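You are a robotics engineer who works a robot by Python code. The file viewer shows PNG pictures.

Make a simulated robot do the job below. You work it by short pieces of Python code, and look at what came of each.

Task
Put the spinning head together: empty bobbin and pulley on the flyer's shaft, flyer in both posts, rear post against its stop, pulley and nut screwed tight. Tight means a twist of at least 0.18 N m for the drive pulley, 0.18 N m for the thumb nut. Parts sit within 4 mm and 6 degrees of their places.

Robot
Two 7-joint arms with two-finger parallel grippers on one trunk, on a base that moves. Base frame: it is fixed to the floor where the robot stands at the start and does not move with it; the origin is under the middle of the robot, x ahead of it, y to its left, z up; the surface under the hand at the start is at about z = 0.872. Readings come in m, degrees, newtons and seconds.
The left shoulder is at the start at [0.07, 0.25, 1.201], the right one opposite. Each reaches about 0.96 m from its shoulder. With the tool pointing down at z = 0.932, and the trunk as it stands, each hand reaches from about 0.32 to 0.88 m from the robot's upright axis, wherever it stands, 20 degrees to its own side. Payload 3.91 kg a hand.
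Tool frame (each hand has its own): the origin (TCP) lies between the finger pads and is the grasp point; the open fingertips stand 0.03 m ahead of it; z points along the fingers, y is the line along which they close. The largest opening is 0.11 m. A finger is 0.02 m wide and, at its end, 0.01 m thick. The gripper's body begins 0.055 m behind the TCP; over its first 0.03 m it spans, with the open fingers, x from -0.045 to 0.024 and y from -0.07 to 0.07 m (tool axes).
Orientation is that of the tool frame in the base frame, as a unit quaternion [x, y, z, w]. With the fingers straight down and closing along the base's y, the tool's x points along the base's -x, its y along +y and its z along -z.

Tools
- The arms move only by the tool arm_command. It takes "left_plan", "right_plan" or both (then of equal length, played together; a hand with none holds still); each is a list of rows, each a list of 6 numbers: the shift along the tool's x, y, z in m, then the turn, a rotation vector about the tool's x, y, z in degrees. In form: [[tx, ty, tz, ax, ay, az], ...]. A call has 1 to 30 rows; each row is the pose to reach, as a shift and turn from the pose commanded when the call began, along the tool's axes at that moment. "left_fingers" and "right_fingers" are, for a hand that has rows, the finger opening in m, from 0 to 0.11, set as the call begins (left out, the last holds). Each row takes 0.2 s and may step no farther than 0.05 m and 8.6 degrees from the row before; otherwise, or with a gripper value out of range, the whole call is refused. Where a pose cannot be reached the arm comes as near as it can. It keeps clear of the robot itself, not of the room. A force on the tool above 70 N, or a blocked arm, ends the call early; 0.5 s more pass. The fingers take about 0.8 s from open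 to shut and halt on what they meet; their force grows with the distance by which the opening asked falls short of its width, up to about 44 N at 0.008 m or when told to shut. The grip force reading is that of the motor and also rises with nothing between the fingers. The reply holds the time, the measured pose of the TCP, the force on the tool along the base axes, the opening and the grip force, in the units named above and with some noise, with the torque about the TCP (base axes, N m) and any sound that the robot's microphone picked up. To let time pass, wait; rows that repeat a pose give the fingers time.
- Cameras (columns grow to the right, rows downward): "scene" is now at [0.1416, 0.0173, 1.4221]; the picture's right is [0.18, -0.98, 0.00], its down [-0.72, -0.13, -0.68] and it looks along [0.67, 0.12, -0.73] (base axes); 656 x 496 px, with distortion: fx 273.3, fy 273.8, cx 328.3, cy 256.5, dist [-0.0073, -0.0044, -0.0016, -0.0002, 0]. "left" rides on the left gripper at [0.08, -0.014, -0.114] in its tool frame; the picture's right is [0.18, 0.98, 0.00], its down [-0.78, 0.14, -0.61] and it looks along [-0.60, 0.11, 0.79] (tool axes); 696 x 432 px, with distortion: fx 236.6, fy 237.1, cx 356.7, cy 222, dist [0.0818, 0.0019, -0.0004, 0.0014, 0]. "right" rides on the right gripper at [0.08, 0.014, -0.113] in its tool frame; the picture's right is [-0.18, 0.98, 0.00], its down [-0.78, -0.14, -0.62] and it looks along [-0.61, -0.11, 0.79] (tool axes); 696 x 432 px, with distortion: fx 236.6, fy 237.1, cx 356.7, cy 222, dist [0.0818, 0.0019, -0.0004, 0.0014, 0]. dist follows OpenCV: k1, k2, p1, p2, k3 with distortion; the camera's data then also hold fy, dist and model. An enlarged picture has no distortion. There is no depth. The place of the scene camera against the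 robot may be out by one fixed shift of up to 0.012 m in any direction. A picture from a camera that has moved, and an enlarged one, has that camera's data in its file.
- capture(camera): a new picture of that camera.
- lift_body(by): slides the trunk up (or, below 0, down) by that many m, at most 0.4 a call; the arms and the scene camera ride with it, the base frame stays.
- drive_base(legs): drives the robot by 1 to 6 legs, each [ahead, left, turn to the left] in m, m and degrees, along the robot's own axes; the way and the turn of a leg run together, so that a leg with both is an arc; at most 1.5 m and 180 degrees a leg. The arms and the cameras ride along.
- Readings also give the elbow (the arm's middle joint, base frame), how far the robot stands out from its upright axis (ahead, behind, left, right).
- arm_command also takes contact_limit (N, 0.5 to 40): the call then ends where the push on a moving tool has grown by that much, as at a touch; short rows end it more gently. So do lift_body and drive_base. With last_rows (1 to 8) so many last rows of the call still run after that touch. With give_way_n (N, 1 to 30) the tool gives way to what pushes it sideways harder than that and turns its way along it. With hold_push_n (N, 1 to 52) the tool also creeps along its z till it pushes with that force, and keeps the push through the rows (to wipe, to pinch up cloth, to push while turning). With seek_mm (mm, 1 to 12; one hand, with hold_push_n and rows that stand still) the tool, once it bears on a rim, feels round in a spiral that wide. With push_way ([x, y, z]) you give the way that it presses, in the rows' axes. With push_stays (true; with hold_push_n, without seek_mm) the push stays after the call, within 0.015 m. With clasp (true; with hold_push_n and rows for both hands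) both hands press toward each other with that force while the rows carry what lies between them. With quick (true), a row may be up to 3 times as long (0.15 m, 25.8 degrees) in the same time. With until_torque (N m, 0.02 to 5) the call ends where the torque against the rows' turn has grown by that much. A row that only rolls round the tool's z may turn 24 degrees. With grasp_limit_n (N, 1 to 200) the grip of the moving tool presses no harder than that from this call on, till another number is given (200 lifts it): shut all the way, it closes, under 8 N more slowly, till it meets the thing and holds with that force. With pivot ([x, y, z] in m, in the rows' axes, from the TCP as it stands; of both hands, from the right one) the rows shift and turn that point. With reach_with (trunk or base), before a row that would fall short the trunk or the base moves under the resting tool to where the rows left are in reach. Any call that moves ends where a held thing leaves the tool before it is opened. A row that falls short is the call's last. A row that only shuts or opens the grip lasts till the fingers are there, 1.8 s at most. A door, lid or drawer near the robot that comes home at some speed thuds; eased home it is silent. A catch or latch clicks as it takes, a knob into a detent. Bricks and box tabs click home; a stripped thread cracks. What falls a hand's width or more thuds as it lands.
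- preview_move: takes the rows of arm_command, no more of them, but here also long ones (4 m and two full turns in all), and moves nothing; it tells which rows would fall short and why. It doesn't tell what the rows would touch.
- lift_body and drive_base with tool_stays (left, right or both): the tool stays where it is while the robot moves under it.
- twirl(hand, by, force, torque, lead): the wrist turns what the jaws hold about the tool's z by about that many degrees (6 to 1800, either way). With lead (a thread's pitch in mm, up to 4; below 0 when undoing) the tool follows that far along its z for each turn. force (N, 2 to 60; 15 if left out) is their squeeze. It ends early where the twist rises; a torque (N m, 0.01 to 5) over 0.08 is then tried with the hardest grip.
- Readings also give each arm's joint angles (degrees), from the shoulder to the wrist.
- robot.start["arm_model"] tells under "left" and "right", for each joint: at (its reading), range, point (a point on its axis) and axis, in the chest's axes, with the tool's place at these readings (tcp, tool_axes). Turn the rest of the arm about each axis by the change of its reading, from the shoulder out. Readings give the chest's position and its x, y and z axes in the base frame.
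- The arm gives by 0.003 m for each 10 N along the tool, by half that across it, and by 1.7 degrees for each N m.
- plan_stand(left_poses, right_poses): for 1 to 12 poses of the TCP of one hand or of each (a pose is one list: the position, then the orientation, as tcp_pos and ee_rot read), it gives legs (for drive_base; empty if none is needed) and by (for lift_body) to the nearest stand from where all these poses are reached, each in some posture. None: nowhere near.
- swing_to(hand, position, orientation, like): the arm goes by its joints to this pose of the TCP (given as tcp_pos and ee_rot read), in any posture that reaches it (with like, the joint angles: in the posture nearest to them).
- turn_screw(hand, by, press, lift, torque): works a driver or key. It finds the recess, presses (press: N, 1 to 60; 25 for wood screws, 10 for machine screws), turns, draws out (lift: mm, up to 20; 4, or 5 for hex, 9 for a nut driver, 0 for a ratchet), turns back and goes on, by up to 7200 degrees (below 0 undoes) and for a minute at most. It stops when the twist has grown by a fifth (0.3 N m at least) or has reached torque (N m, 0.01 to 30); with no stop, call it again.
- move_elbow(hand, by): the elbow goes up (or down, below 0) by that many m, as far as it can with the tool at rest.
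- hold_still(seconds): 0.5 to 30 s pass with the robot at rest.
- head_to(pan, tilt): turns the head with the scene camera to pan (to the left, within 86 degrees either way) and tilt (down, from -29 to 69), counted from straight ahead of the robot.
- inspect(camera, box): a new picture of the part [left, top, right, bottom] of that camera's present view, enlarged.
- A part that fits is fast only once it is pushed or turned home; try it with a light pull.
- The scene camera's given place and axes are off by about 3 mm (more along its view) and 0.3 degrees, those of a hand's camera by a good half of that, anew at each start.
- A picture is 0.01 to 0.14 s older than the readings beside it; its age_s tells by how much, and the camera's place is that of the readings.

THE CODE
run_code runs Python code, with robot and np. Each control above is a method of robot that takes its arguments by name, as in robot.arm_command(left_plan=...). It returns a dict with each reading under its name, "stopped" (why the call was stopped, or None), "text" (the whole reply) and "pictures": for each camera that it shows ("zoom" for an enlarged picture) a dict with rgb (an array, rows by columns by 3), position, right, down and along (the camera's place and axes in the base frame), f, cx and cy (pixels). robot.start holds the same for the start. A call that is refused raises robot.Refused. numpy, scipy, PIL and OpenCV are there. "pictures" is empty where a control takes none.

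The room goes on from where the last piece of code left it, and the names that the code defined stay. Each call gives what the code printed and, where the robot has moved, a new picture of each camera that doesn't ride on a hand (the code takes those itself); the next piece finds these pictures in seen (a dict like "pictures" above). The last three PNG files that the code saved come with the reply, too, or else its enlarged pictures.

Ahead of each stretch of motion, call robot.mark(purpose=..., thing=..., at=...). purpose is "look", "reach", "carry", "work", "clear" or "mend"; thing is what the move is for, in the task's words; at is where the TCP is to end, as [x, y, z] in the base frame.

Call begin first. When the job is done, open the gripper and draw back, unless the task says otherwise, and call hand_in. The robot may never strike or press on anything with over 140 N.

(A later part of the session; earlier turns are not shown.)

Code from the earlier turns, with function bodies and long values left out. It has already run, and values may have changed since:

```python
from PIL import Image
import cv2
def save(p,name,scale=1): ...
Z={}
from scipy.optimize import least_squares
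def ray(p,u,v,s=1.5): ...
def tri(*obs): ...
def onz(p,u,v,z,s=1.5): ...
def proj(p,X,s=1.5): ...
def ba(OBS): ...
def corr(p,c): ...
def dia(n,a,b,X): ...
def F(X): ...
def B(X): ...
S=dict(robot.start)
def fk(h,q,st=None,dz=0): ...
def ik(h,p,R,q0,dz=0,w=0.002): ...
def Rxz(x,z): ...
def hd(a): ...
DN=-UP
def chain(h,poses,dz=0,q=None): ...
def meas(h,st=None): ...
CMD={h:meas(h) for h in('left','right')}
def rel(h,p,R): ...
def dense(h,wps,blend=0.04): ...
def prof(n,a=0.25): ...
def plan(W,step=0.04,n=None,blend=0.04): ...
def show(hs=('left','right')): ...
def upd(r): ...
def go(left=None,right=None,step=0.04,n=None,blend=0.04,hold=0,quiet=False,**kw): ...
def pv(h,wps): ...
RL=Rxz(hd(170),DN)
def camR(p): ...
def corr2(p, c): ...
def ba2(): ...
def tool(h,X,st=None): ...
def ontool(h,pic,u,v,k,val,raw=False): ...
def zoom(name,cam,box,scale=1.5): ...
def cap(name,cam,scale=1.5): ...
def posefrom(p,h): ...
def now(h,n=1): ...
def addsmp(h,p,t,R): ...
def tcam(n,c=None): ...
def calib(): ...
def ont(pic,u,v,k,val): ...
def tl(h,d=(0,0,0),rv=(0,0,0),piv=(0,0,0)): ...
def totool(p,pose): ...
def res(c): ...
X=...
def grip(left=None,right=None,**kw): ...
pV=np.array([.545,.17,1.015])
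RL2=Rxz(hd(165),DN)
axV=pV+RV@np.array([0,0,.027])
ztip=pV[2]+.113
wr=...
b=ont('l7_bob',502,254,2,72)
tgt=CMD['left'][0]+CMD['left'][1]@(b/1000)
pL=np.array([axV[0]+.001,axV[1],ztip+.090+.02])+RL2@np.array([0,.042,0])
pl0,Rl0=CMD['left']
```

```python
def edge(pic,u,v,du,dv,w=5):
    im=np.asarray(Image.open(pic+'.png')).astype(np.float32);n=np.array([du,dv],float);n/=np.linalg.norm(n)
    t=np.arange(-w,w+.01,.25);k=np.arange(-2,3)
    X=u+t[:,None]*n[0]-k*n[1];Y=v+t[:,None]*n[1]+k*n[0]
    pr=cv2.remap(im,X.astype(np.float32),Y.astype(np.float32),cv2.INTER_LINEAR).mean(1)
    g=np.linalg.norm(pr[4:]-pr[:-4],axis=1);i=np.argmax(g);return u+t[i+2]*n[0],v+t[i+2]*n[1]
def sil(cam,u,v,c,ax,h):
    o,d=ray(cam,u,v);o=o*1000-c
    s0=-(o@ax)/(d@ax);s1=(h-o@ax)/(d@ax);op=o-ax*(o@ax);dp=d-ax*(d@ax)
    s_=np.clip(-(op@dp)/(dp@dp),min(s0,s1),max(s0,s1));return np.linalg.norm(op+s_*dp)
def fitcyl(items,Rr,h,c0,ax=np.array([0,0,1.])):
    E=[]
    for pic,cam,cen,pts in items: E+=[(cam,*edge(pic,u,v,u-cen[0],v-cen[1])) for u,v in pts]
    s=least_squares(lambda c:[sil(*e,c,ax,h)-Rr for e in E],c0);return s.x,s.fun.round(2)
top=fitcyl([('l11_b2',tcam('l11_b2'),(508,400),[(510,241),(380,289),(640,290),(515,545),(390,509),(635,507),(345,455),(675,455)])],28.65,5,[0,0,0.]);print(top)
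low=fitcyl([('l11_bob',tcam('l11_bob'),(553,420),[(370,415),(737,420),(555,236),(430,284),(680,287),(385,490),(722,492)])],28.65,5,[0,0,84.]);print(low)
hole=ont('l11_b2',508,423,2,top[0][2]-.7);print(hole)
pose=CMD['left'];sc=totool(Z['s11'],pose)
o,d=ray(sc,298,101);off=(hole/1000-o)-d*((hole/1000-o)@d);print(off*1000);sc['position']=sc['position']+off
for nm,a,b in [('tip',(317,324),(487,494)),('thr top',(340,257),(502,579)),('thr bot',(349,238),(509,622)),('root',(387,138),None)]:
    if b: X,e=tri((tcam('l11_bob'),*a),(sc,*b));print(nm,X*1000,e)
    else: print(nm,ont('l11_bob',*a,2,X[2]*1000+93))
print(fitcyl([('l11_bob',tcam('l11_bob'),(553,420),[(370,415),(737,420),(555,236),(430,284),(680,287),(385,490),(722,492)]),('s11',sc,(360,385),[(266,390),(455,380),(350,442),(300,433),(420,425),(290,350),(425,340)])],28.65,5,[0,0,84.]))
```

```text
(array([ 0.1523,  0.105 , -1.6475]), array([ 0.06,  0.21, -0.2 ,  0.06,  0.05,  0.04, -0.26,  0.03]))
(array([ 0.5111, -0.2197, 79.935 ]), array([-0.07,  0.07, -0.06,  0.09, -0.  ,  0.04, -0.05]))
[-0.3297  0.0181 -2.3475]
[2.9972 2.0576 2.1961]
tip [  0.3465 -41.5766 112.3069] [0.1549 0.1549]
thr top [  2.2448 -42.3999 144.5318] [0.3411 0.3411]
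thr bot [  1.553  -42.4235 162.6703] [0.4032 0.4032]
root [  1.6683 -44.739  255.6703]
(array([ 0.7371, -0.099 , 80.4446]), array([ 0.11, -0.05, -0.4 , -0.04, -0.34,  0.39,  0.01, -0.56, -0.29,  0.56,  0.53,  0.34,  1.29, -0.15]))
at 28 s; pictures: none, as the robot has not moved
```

```python
tipL=np.array([.6,-41.7,112.3]);axL=np.array([.008,-.019,1]);axL/=np.linalg.norm(axL)
pw,Rw=CMD['left'];TIP=pw+Rw@tipL/1000;AX=Rw@axL;print(TIP,AX)
bot=np.array([.5,-.2,86.])
a=tl('left',tipL-axL*12-bot,(.9,.2,0),bot);b=tl('left',tipL-axL*5-bot,(.9,.2,0),bot)
go(left=[a,b],n=6,blend=.01)
zoom('s12','scene',[235,125,335,235]);cap('r12','right')
go(left=[(CMD['left'][0]+AX*.030,CMD['left'][1])],n=8,contact_limit=3)
zoom('l13','left',[240,90,480,279]);cap('r13','right');zoom('s13','scene',[235,125,335,235])
```

```text
[0.5538 0.1961 1.1257] [-0.0126 -0.0163 -0.9998]
t 29.9 stopped: None chest [0.0049, 0.0011, 1.2005]
left [0.5553 0.1973 1.2175] err mm [ 0.2 -0.2  0.8] deg [ 0.26 -0.24 -0.29] F [-0.3, 0.1, -0.2] T [-0.01, -0.01, 0.01] gap 0.057 21.2 q [114.1, 41.7, -90.7, 99.8, 110.8, -101.5, 45.0]
["left joints allow a turn about the tool's z of: [220.0, -130.0]"]
t 31.8 stopped: None chest [0.0048, 0.0011, 1.2003]
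left [0.5535 0.1968 1.1872] err mm [-1.2 -0.2  0.5] deg [ 0.26 -0.24 -0.29] F [-0.5, 0.6, -1.1] T [0.04, -0.01, 0.0] gap 0.057 21.5 q [112.2, 42.6, -92.4, 102.3, 109.0, -98.4, 45.7]
["left joints allow a turn about the tool's z of: [220.0, -130.0]"]
at 32 s; pictures: scene, l13.png, r13.png, s13.png
```

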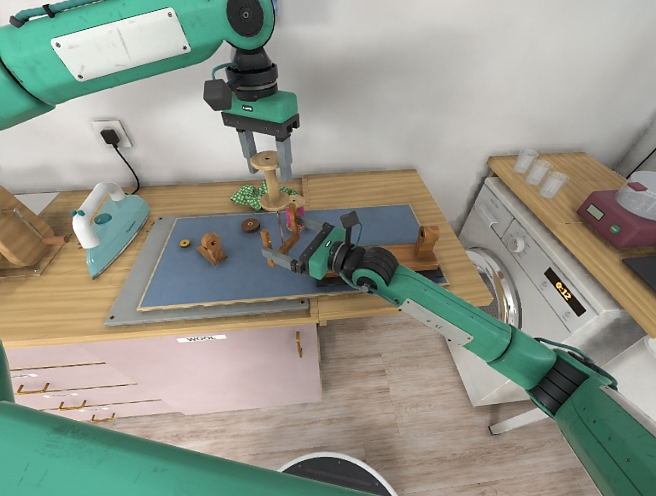

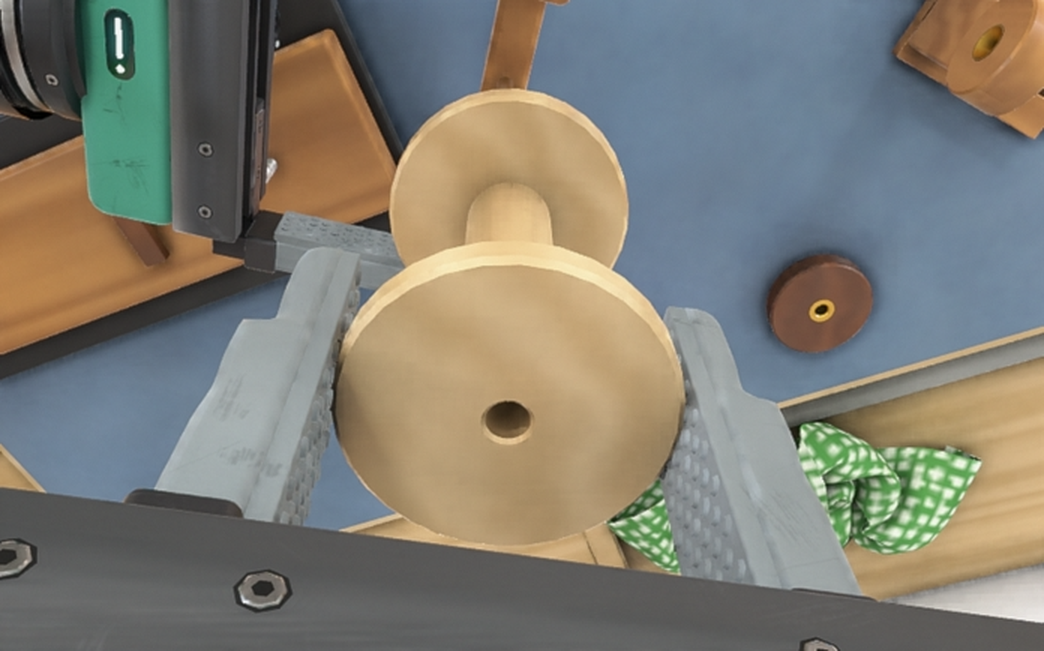

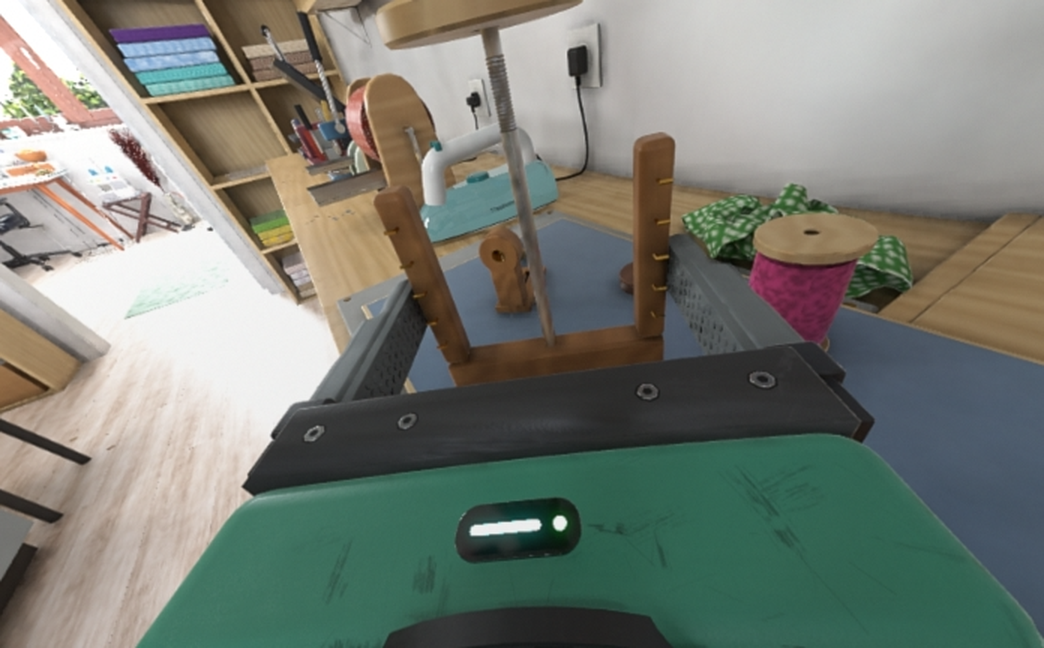

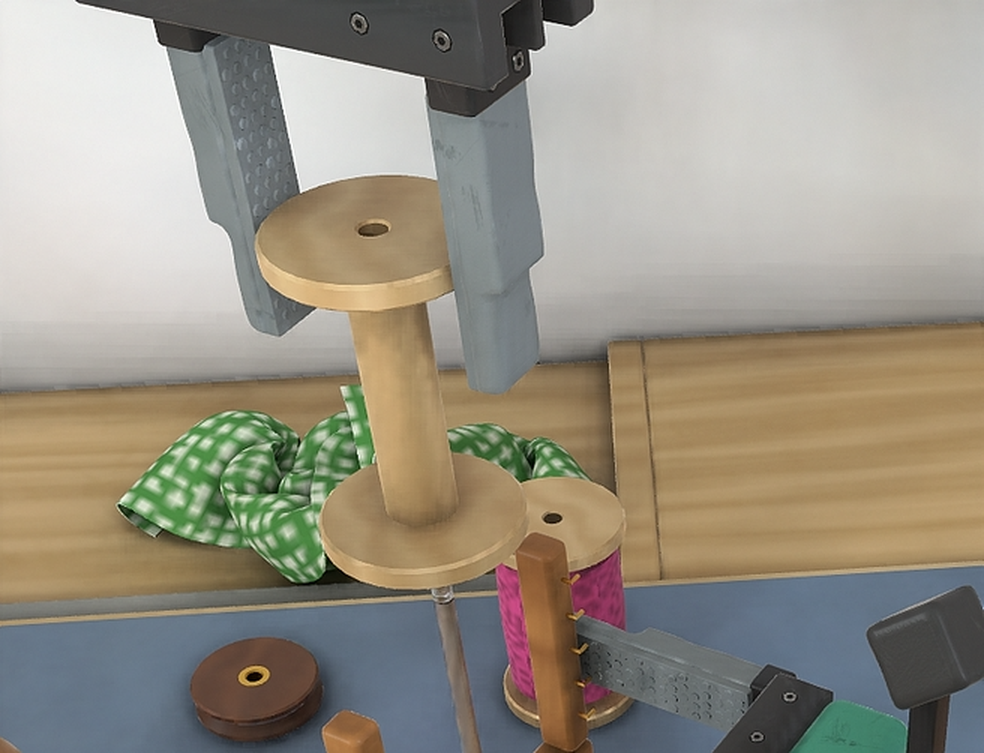

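```python
pstart=CMD['left']
go(left=[(CMD['left'][0]+AX*.118,CMD['left'][1])],n=20,contact_limit=4)
show(('right',))
zoom('l14','left',[240,90,480,279]);zoom('r14','right',[195,20,535,260]);zoom('s14','scene',[235,165,335,285])
```

```text
t 37.6 stopped: None chest [0.006, 0.0023, 1.2006]
left [0.5537 0.1944 1.0703] err mm [ 0.5 -0.7  1.6] deg [ 0.26 -0.24 -0.29] F [0.6, 0.6, 2.1] T [-0.05, -0.01, -0.01] gap 0.0569 25.6 q [102.9, 44.3, -97.0, 107.6, 99.7, -88.8, 47.5]
["left joints allow a turn about the tool's z of: [220.0, -120.0]"]
t 37.6 stopped: None chest [0.006, 0.0023, 1.2006]
right [0.5471 0.1702 1.0138] err mm [ 2.1  0.2 -1.2] deg [-0.19  0.26  0.05] F [0.2, 0.0, -4.9] T [-0.05, 0.04, 0.02] gap 0.1072 44.4 q [46.4, 17.1, -66.5, 102.9, -128.1, 14.5, -1.7]
["left joints allow a turn about the tool's z of: [220.0, -120.0]"]
at 38 s; pictures: scene, l14.png, r14.png, s14.png
```

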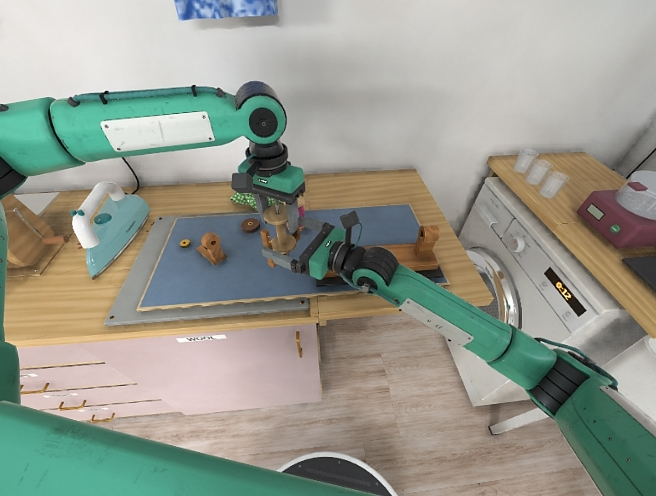

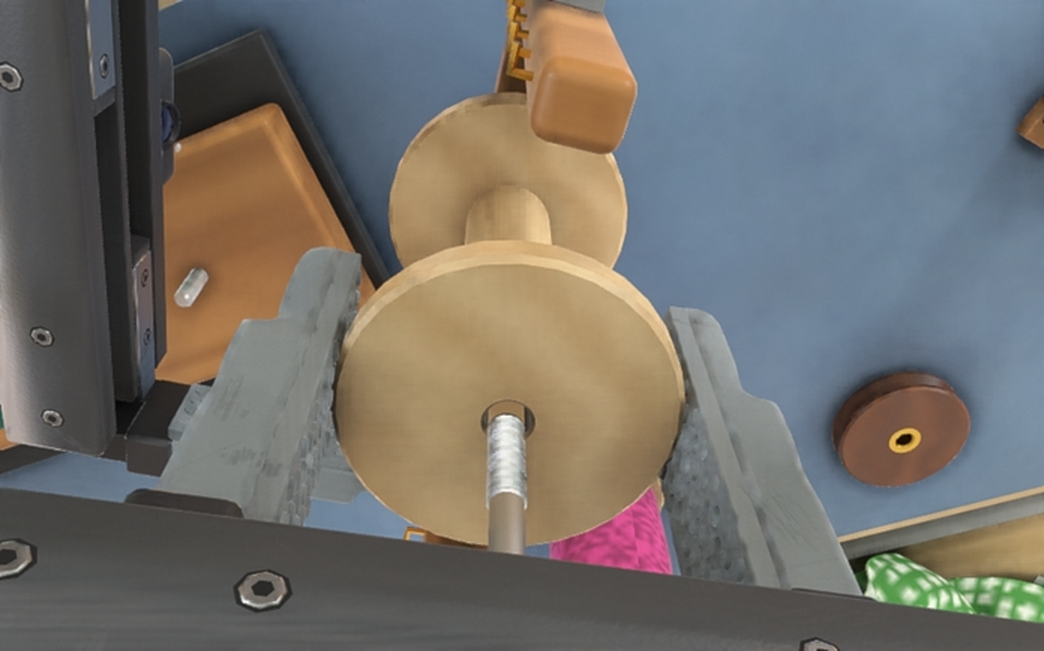

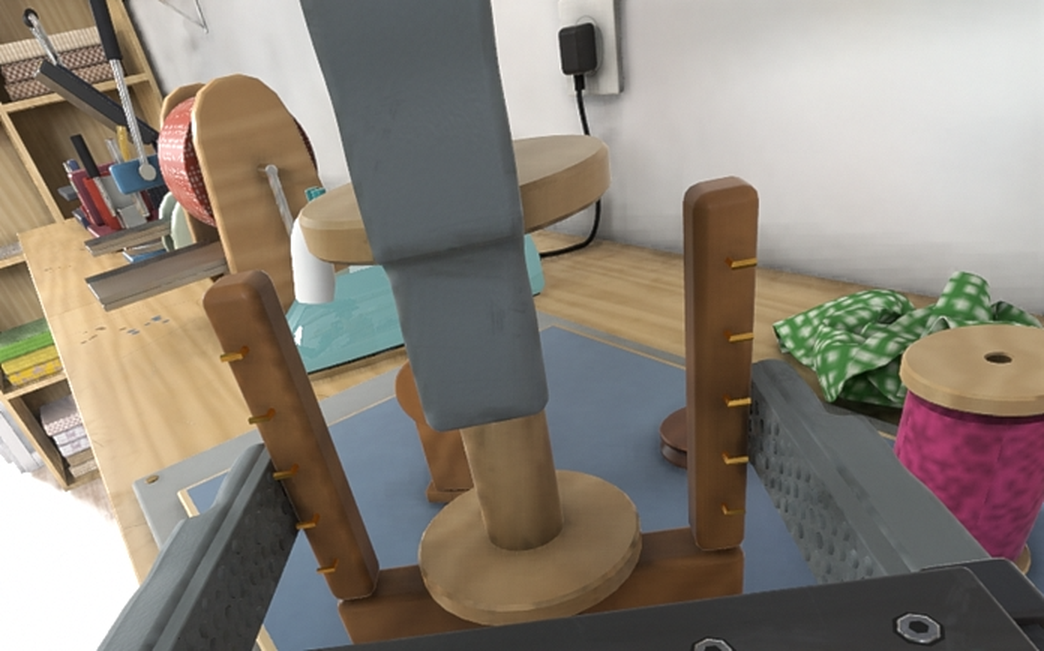

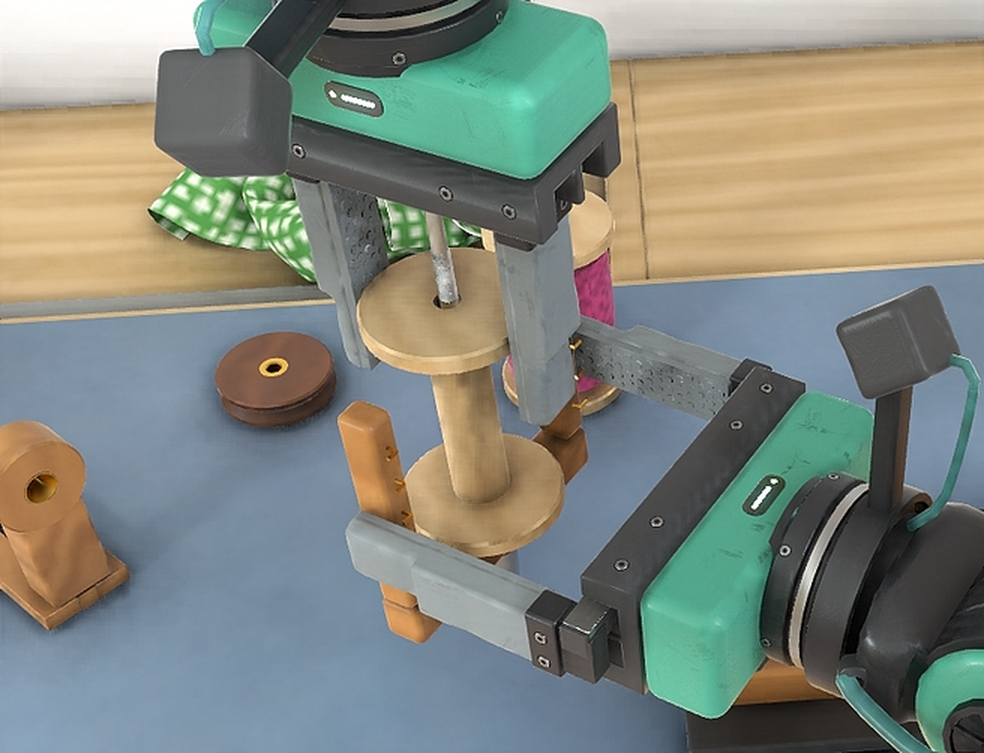

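```python
BOBPOSE=CMD['left']
print('shaft in left tool',ont('l14',507,428,2,-4.5),ont('l14',507,500,2,-23))
robot.mark(purpose='clear',thing='empty bobbin',at=[float(v) for v in CMD['left'][0]-AX*.1])
grip(left=0.074)
robot.mark(purpose='reach',thing='drive pulley',at=[.703,.351,.913])
pl0,Rl0=CMD['left']
go(left=[(pl0-AX*.125,Rl0),(np.array([.66,.31,1.15]),RL2),(np.array([.703,.351,1.02]),RL2),(np.array([.703,.351,.95]),RL2)],step=.035,blend=.04)
zoom('l15','left',[240,90,480,279]);zoom('r15','right',[195,20,535,260]);zoom('s15','scene',[220,185,320,285])
```

```text
shaft in left tool [ 0.1986 -0.2338 -4.5   ] [  1.0253  -0.3063 -23.    ]
t 38.2 stopped: None chest [0.006, 0.0024, 1.2006]
left [0.5537 0.1948 1.0705] err mm [ 0.5 -0.3  1.8] deg [ 0.17 -0.11 -0.17] F [0.2, 0.2, 4.1] T [0.01, 0.0, 0.03] gap 0.0737 0.0 q [102.9, 44.4, -96.9, 107.7, 99.7, -88.8, 47.4]
["left joints allow a turn about the tool's z of: [220.0, -120.0]"]
t 42.2 stopped: None chest [0.0036, 0.0018, 1.1993]
left [0.7043 0.3514 0.9502] err mm [1.3 0.4 0.2] deg [ 0.23 -0.03 -0.06] F [0.3, -0.1, -0.2] T [-0.01, -0.03, 0.03] gap 0.0737 0.1 q [91.9, 43.9, -101.7, 74.1, 93.9, -80.1, 14.7]
["left joints allow a turn about the tool's z of: [180.0, -160.0]"]
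at 42 s; pictures: scene, l15.png, r15.png, s15.png
```

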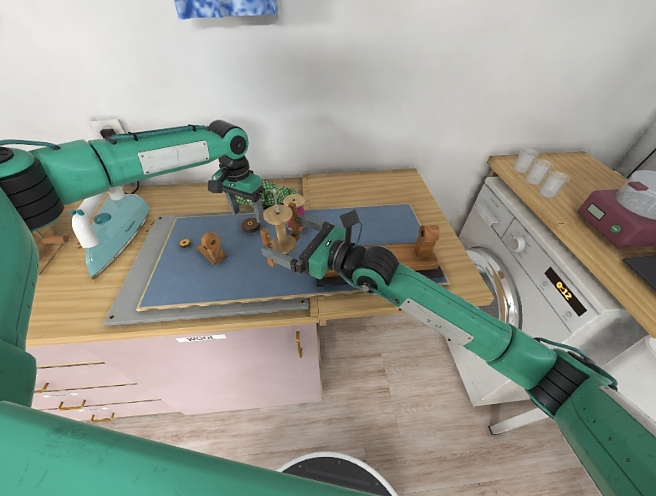

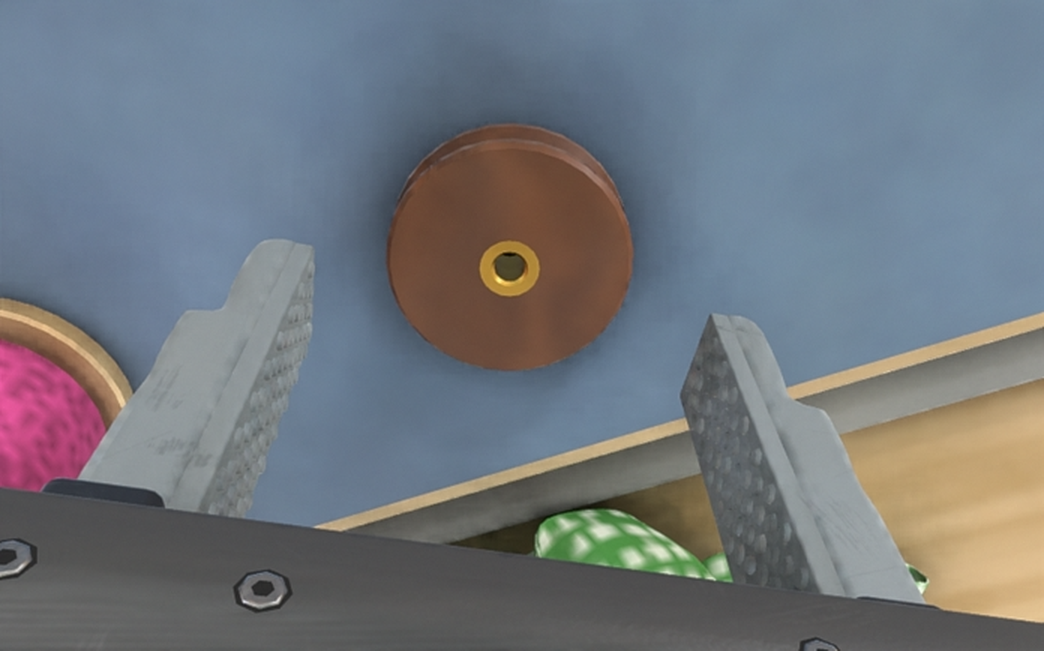

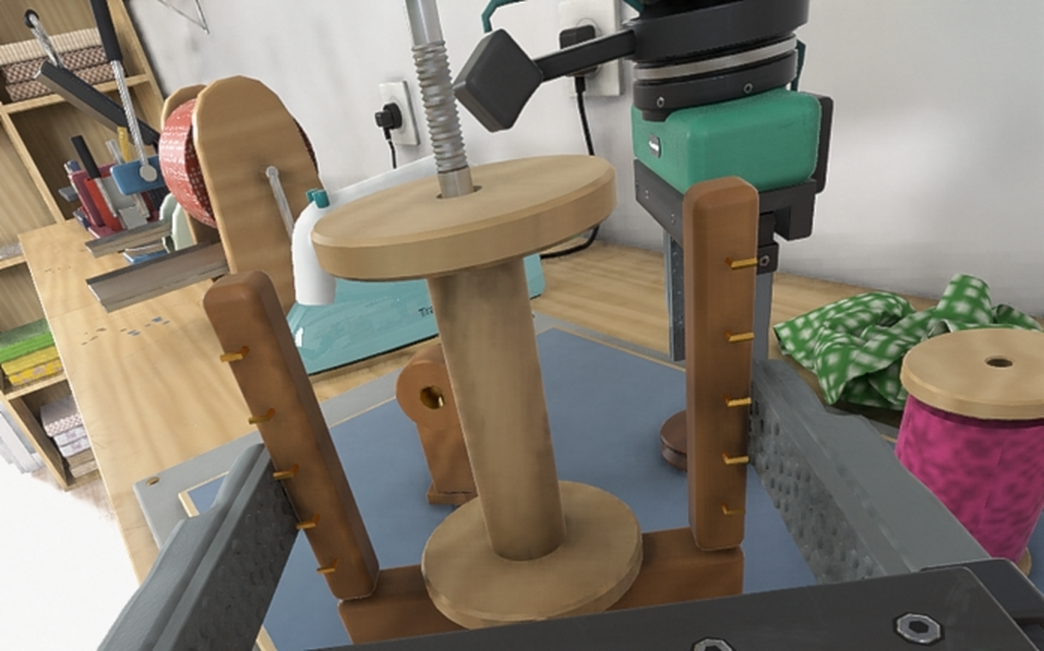

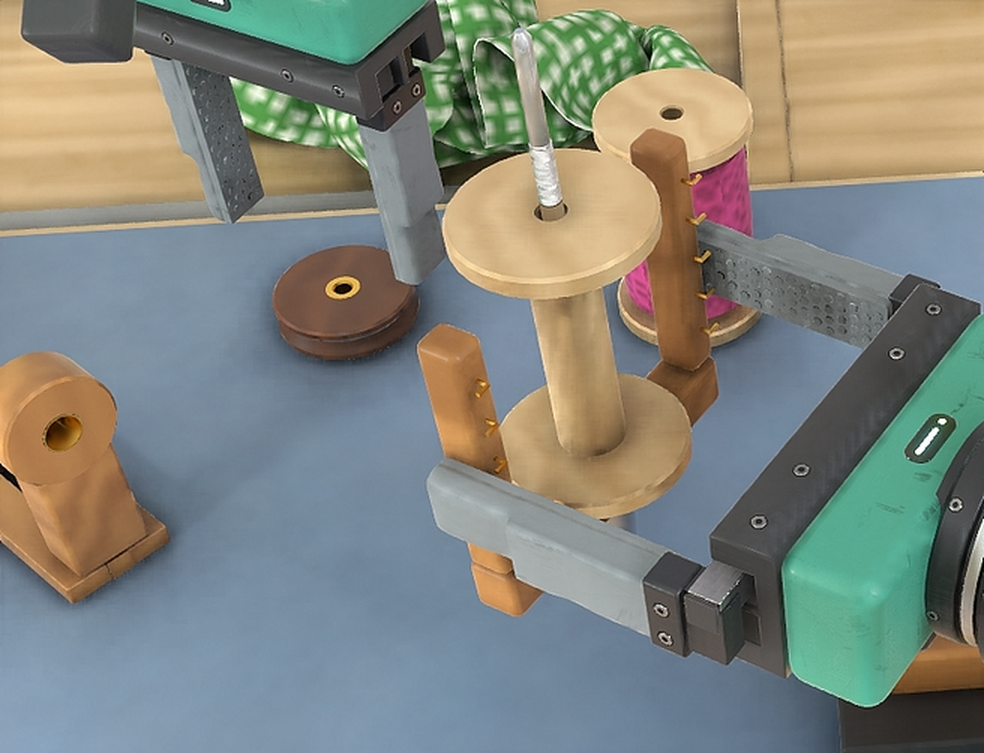

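```python
for z in(53,55,57): print(ont('l15',510,268,2,z),np.linalg.norm(ont('l15',387,258,2,z+1)-ont('l15',634,258,2,z+1)))
def wcam(pic,pose):
    q=tcam(pic);t,R=pose;q['position']=t+R@q['position']
    for k in('right','down','along'): q[k]=R@q[k]
    return q
POSE={'l15':CMD['left'],'l14':BOBPOSE,'l11':(pL,RL2)}
print(tri((wcam('l15',POSE['l15']),510,268),(wcam('l11_bob',POSE['l11']),881,487),(wcam('l14',(BOBPOSE[0]+[0,0,.001],BOBPOSE[1])),905,440)))
b=ont('l15',510,268,2,55)
go(left=[tl('left',(b[0],b[1],20)),tl('left',(b[0],b[1],42))],n=10,blend=.01,contact_limit=2.5)
zoom('l16','left',[240,90,480,279]);zoom('s16','scene',[220,195,285,245])
```

```text
[ 0.764   0.0837 53.    ] 52.97946275379052
[-0.1706  0.2512 55.    ] 53.61585725276254
[-1.1052  0.4188 57.    ] 54.25225175173457
(array([0.7037, 0.3509, 0.8913]), array([1.1824, 1.1594, 1.1407]))
t 45.0 stopped: stopped in row 10 (left hand): the force on the tool changed by as much as was asked; the commanded pose now lies on the row's line, as far along as the tool got chest [0.0033, 0.0017, 1.1993]
left [0.7046 0.3524 0.9106] err mm [0. 0. 0.] deg [0. 0. 0.] F [-0.1, -0.1, 1.2] T [-0.09, 0.04, 0.0] gap 0.0737 0.1 q [88.1, 43.2, -101.6, 72.6, 92.4, -77.1, 14.3]
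["left joints allow a turn about the tool's z of: [180.0, -160.0]", "stopped in row 10 (left hand): the force on the tool changed by as much as was asked; the commanded pose now lies on the row's line, as far along as the tool got"]
at 45 s; pictures: scene, l16.png, s16.png
```

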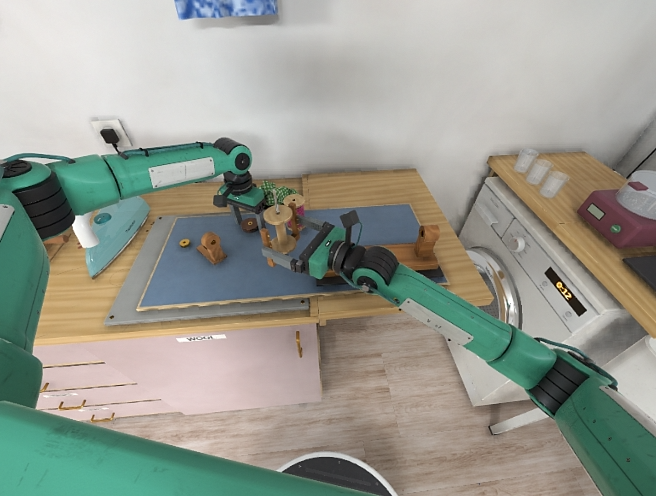

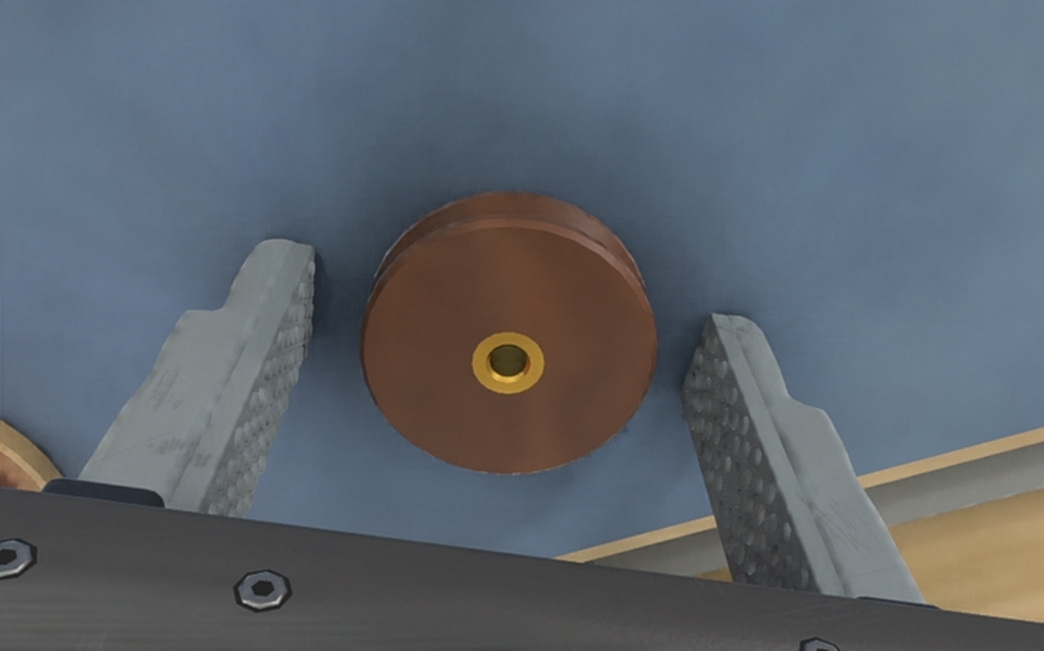

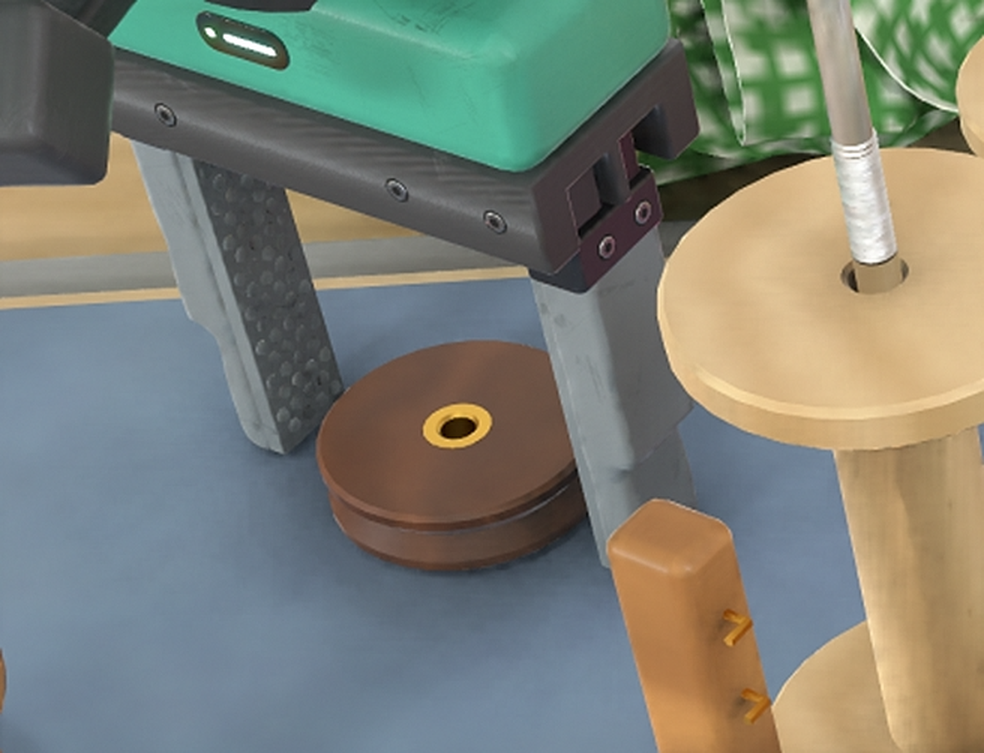

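```python
CMD['left']=(np.array([.7035,.3514,.9103]),RL2)
print(ont('l16',508,363,2,16))
go(left=[tl('left',(0,0,-.7))],n=2,hold=4,left_fingers=0.0,grasp_limit_n=25)
zoom('l17','left',[240,90,480,279])
robot.mark(purpose='carry',thing='drive pulley onto the flyer\'s shaft',at=[float(v) for v in TIP])
RA=BOBPOSE[1]
pl0,Rl0=CMD['left'];pP=TIP-RA@np.array([.028,-.008,.050])
if S['left_finger_gap']>.045:
    go(left=[(pl0+[0,0,.11],Rl0),(np.array([.665,.30,1.17]),RL2),(pP,RA)],step=.03,blend=.06)
zoom('l18','left',[240,90,480,279]);zoom('s18','scene',[235,135,335,235]);zoom('l18z','left',[300,115,420,235])
```

```text
[-0.248  -0.0543 16.    ]
t 47.1 stopped: None chest [0.0036, 0.0017, 1.1993]
left [0.7047 0.3528 0.9111] err mm [1.2 1.4 0.1] deg [-0.13 -0.1  -0.06] F [-0.8, -0.3, -0.1] T [-0.01, -0.03, 0.01] gap 0.0526 25.6 q [88.1, 43.3, -101.4, 72.7, 92.4, -77.2, 14.2]
["left joints allow a turn about the tool's z of: [180.0, -160.0]"]
t 51.0 stopped: None chest [0.0033, 0.0013, 1.1998]
left [0.5833 0.1956 1.1763] err mm [-0.  -1.7  0.8] deg [ 0.17 -0.11 -0.06] F [0.2, 0.5, 0.5] T [0.01, 0.01, -0.01] gap 0.0526 25.2 q [110.2, 40.7, -92.3, 97.4, 107.0, -98.2, 42.7]
["left joints allow a turn about the tool's z of: [210.0, -130.0]"]
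at 51 s; pictures: scene, l18.png, s18.png, l18z.png
```

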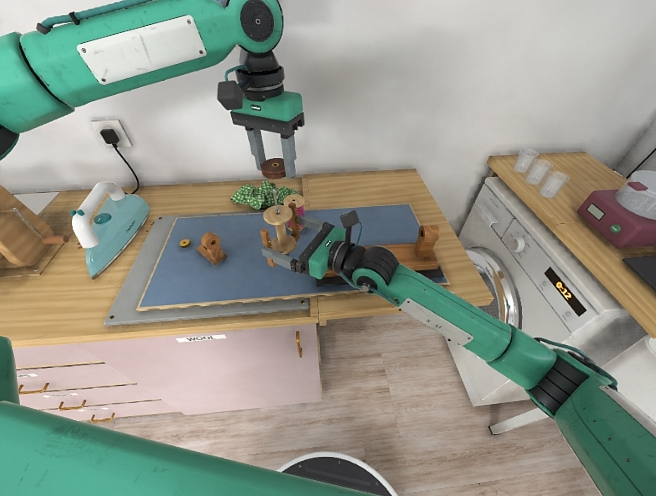

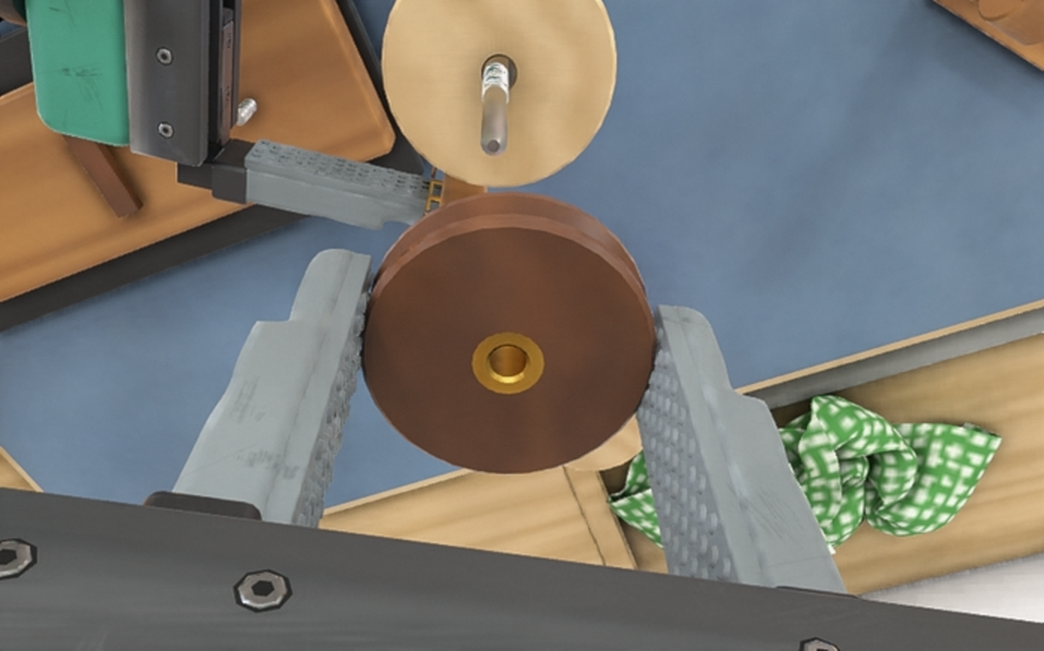

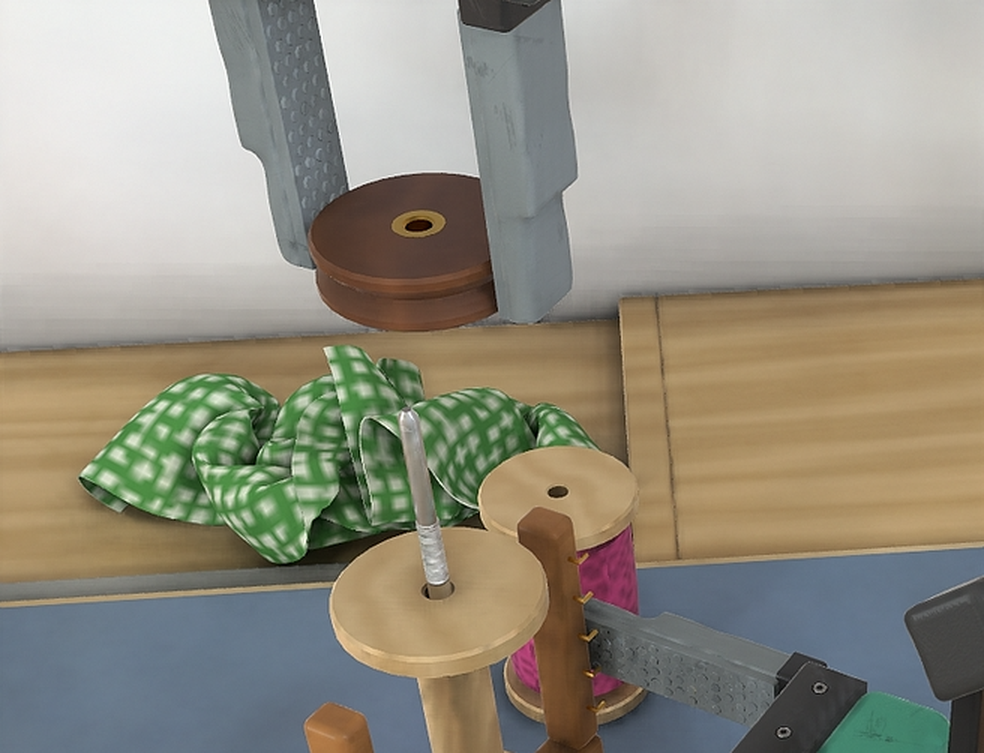

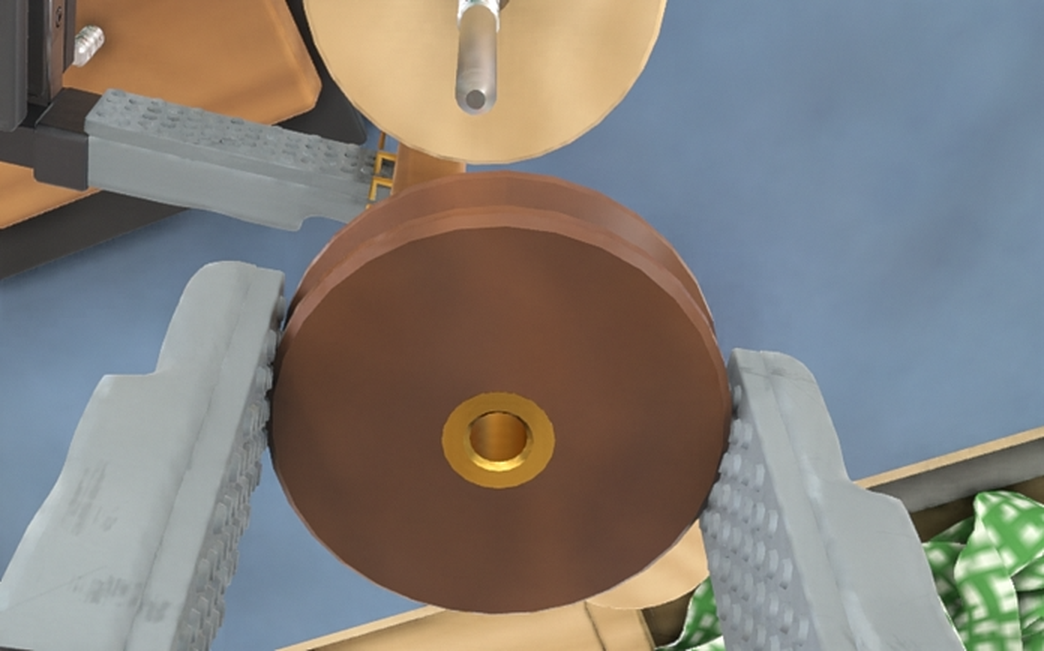

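```python
hole=ont('l18z',498,440,2,16)
sc=totool(Z['s18'],CMD['left']);o,d=ray(sc,419,223);off=(hole/1000-o)-d*((hole/1000-o)@d);sc['position']=sc['position']+off
X,e=tri((tcam('l18z'),476,99),(sc,406,409));print(hole,X*1000,e,off*1000)
X2,e=tri((tcam('l18'),496,90),(sc,428,524));print(X2*1000,e)
tipL=X*1000
if np.linalg.norm(tipL-[28,-8,50])<4:
    d=tipL-np.array([hole[0],hole[1],30.5])
    go(left=[tl('left',d-[0,0,10]),tl('left',d-[0,0,4])],n=6,blend=.01)
    PTOP=CMD['left']
    go(left=[tl('left',(0,0,48))],n=14,contact_limit=2.5)
    show(('right',))
zoom('l19','left',[240,90,480,279]);zoom('r19','right',[235,0,435,124]);zoom('s19','scene',[235,155,335,255])
```

```text
[-0.2899 -0.0972 16.    ] [26.6878 -7.602  50.3339] [0.2694 0.2694] [2.6564 1.3586 2.4313]
[27.9652 -8.1508 83.9131] [0.0879 0.0879]
t 52.7 stopped: None chest [0.0033, 0.0014, 1.1998]
left [0.5548 0.1968 1.1588] err mm [-0.4 -0.  -1.1] deg [ 0.17 -0.11 -0.06] F [-0.6, 0.3, -0.5] T [0.0, -0.01, 0.03] gap 0.0526 25.5 q [109.3, 43.3, -92.0, 103.8, 106.7, -97.0, 46.4]
["left joints allow a turn about the tool's z of: [220.0, -130.0]"]
t 55.7 stopped: None chest [0.0033, 0.0014, 1.1992]
left [0.5564 0.1956 1.1104] err mm [ 1.5 -0.5 -1.5] deg [ 0.17 -0.11 -0.06] F [1.0, 0.8, -0.2] T [0.02, -0.06, -0.02] gap 0.0526 25.1 q [105.9, 44.0, -94.5, 106.1, 103.1, -92.7, 47.1]
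["left joints allow a turn about the tool's z of: [220.0, -130.0]"]
t 55.7 stopped: None chest [0.0033, 0.0014, 1.1992]
right [0.5475 0.1705 1.0145] err mm [ 2.5  0.5 -0.5] deg [-0.14  0.2   0.1 ] F [0.5, -0.2, -0.6] T [-0.06, -0.01, 0.02] gap 0.1072 44.3 q [46.4, 17.1, -66.3, 103.0, -128.1, 14.7, -1.6]
["left joints allow a turn about the tool's z of: [220.0, -130.0]"]
at 56 s; pictures: scene, l19.png, r19.png, s19.png
```

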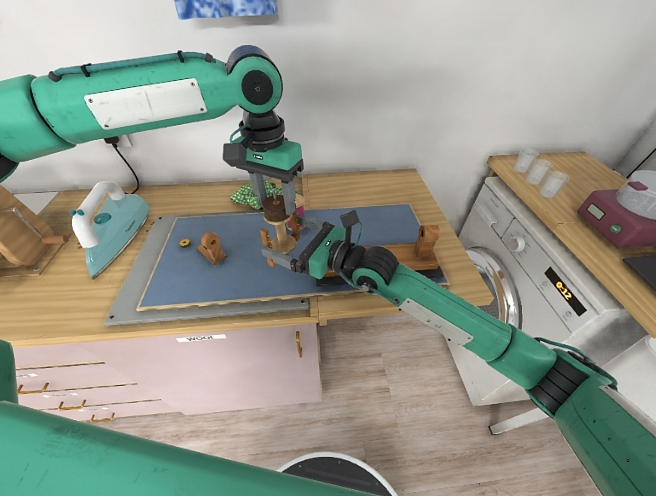

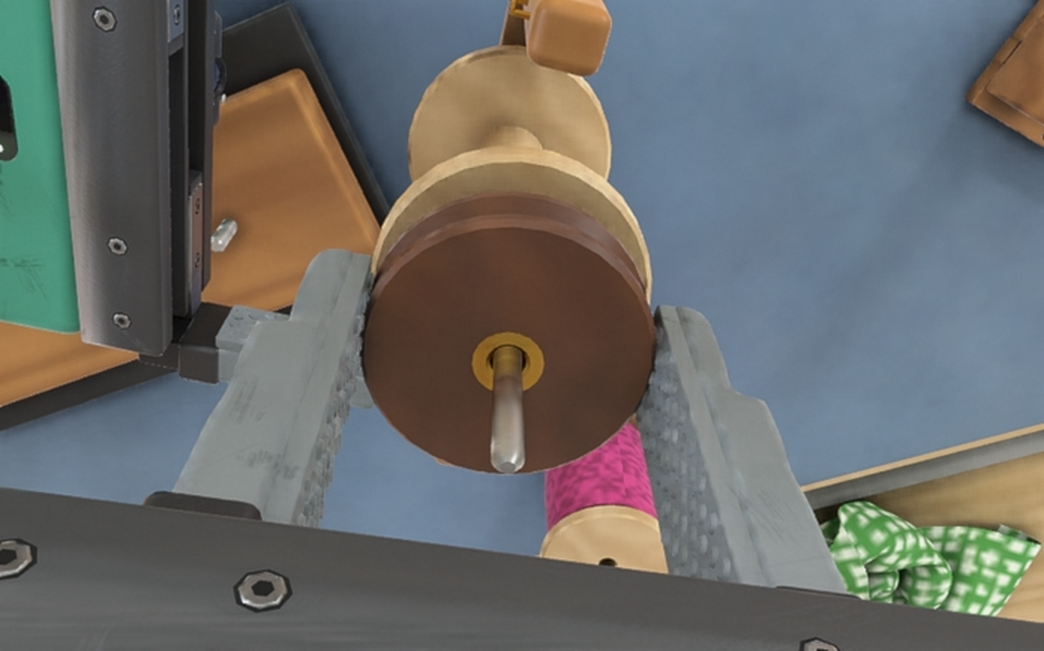

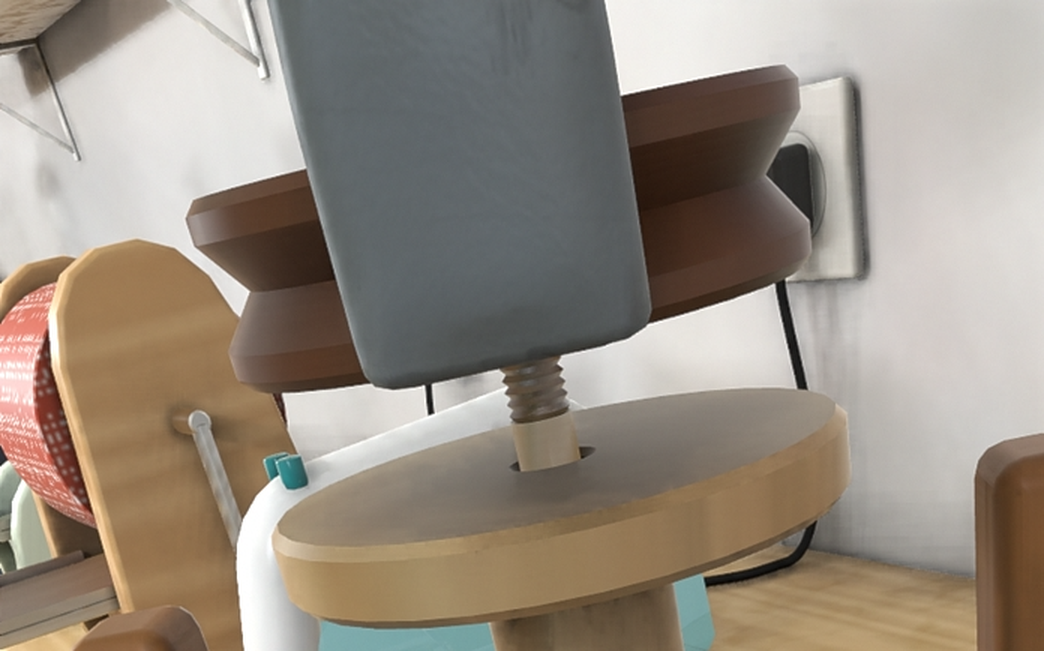

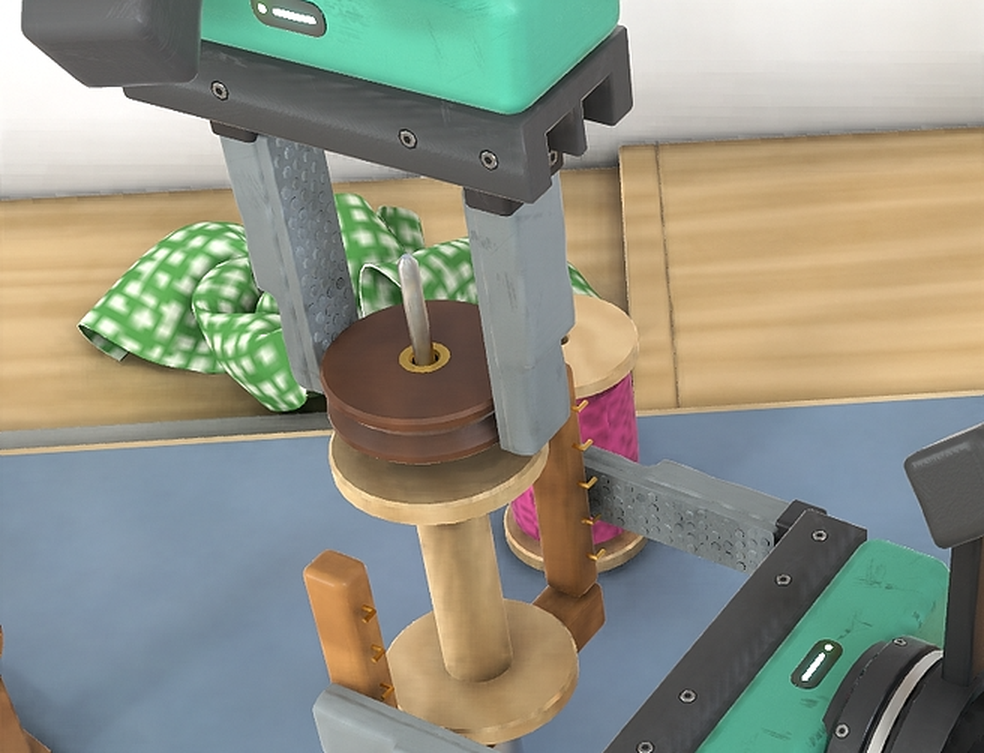

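```python
P19=CMD['left']
r=upd(robot.arm_command(left_plan=[[0,0,.001*i,0,0,0] for i in range(1,11)],contact_limit=2.5))
show()
zoom('l20','left',[240,90,480,279]);zoom('r20','right',[235,0,435,124])
print(now('left')[0]-P19[0])
```

```text
t 57.8 stopped: stopped in row 8 (left hand): the force on the tool changed by as much as was asked; the commanded pose now lies on the row's line, as far along as the tool got chest [0.0033, 0.0015, 1.1992]
left [0.5553 0.1959 1.1081] err mm [ 0.4 -0.2 -3.8] deg [ 0.02 -0.32  0.06] F [0.3, -1.0, -0.6] T [-0.11, -0.02, 0.02] gap 0.0526 25.5 q [105.4, 44.1, -94.4, 106.3, 102.7, -92.3, 47.1]
right [0.548  0.1704 1.0141] err mm [ 3.   0.4 -0.9] deg [-0.23  0.04  0.05] F [-1.2, 1.6, -1.7] T [-0.06, -0.06, 0.02] gap 0.1072 44.0 q [46.6, 17.1, -66.5, 102.9, -128.0, 14.5, -1.7]
["left joints allow a turn about the tool's z of: [220.0, -130.0]", "stopped in row 8 (left hand): the force on the tool changed by as much as was asked; the commanded pose now lies on the row's line, as far along as the tool got"]
[-0.0004 -0.0009 -0.0031]
at 58 s; pictures: scene, l20.png, r20.png
```

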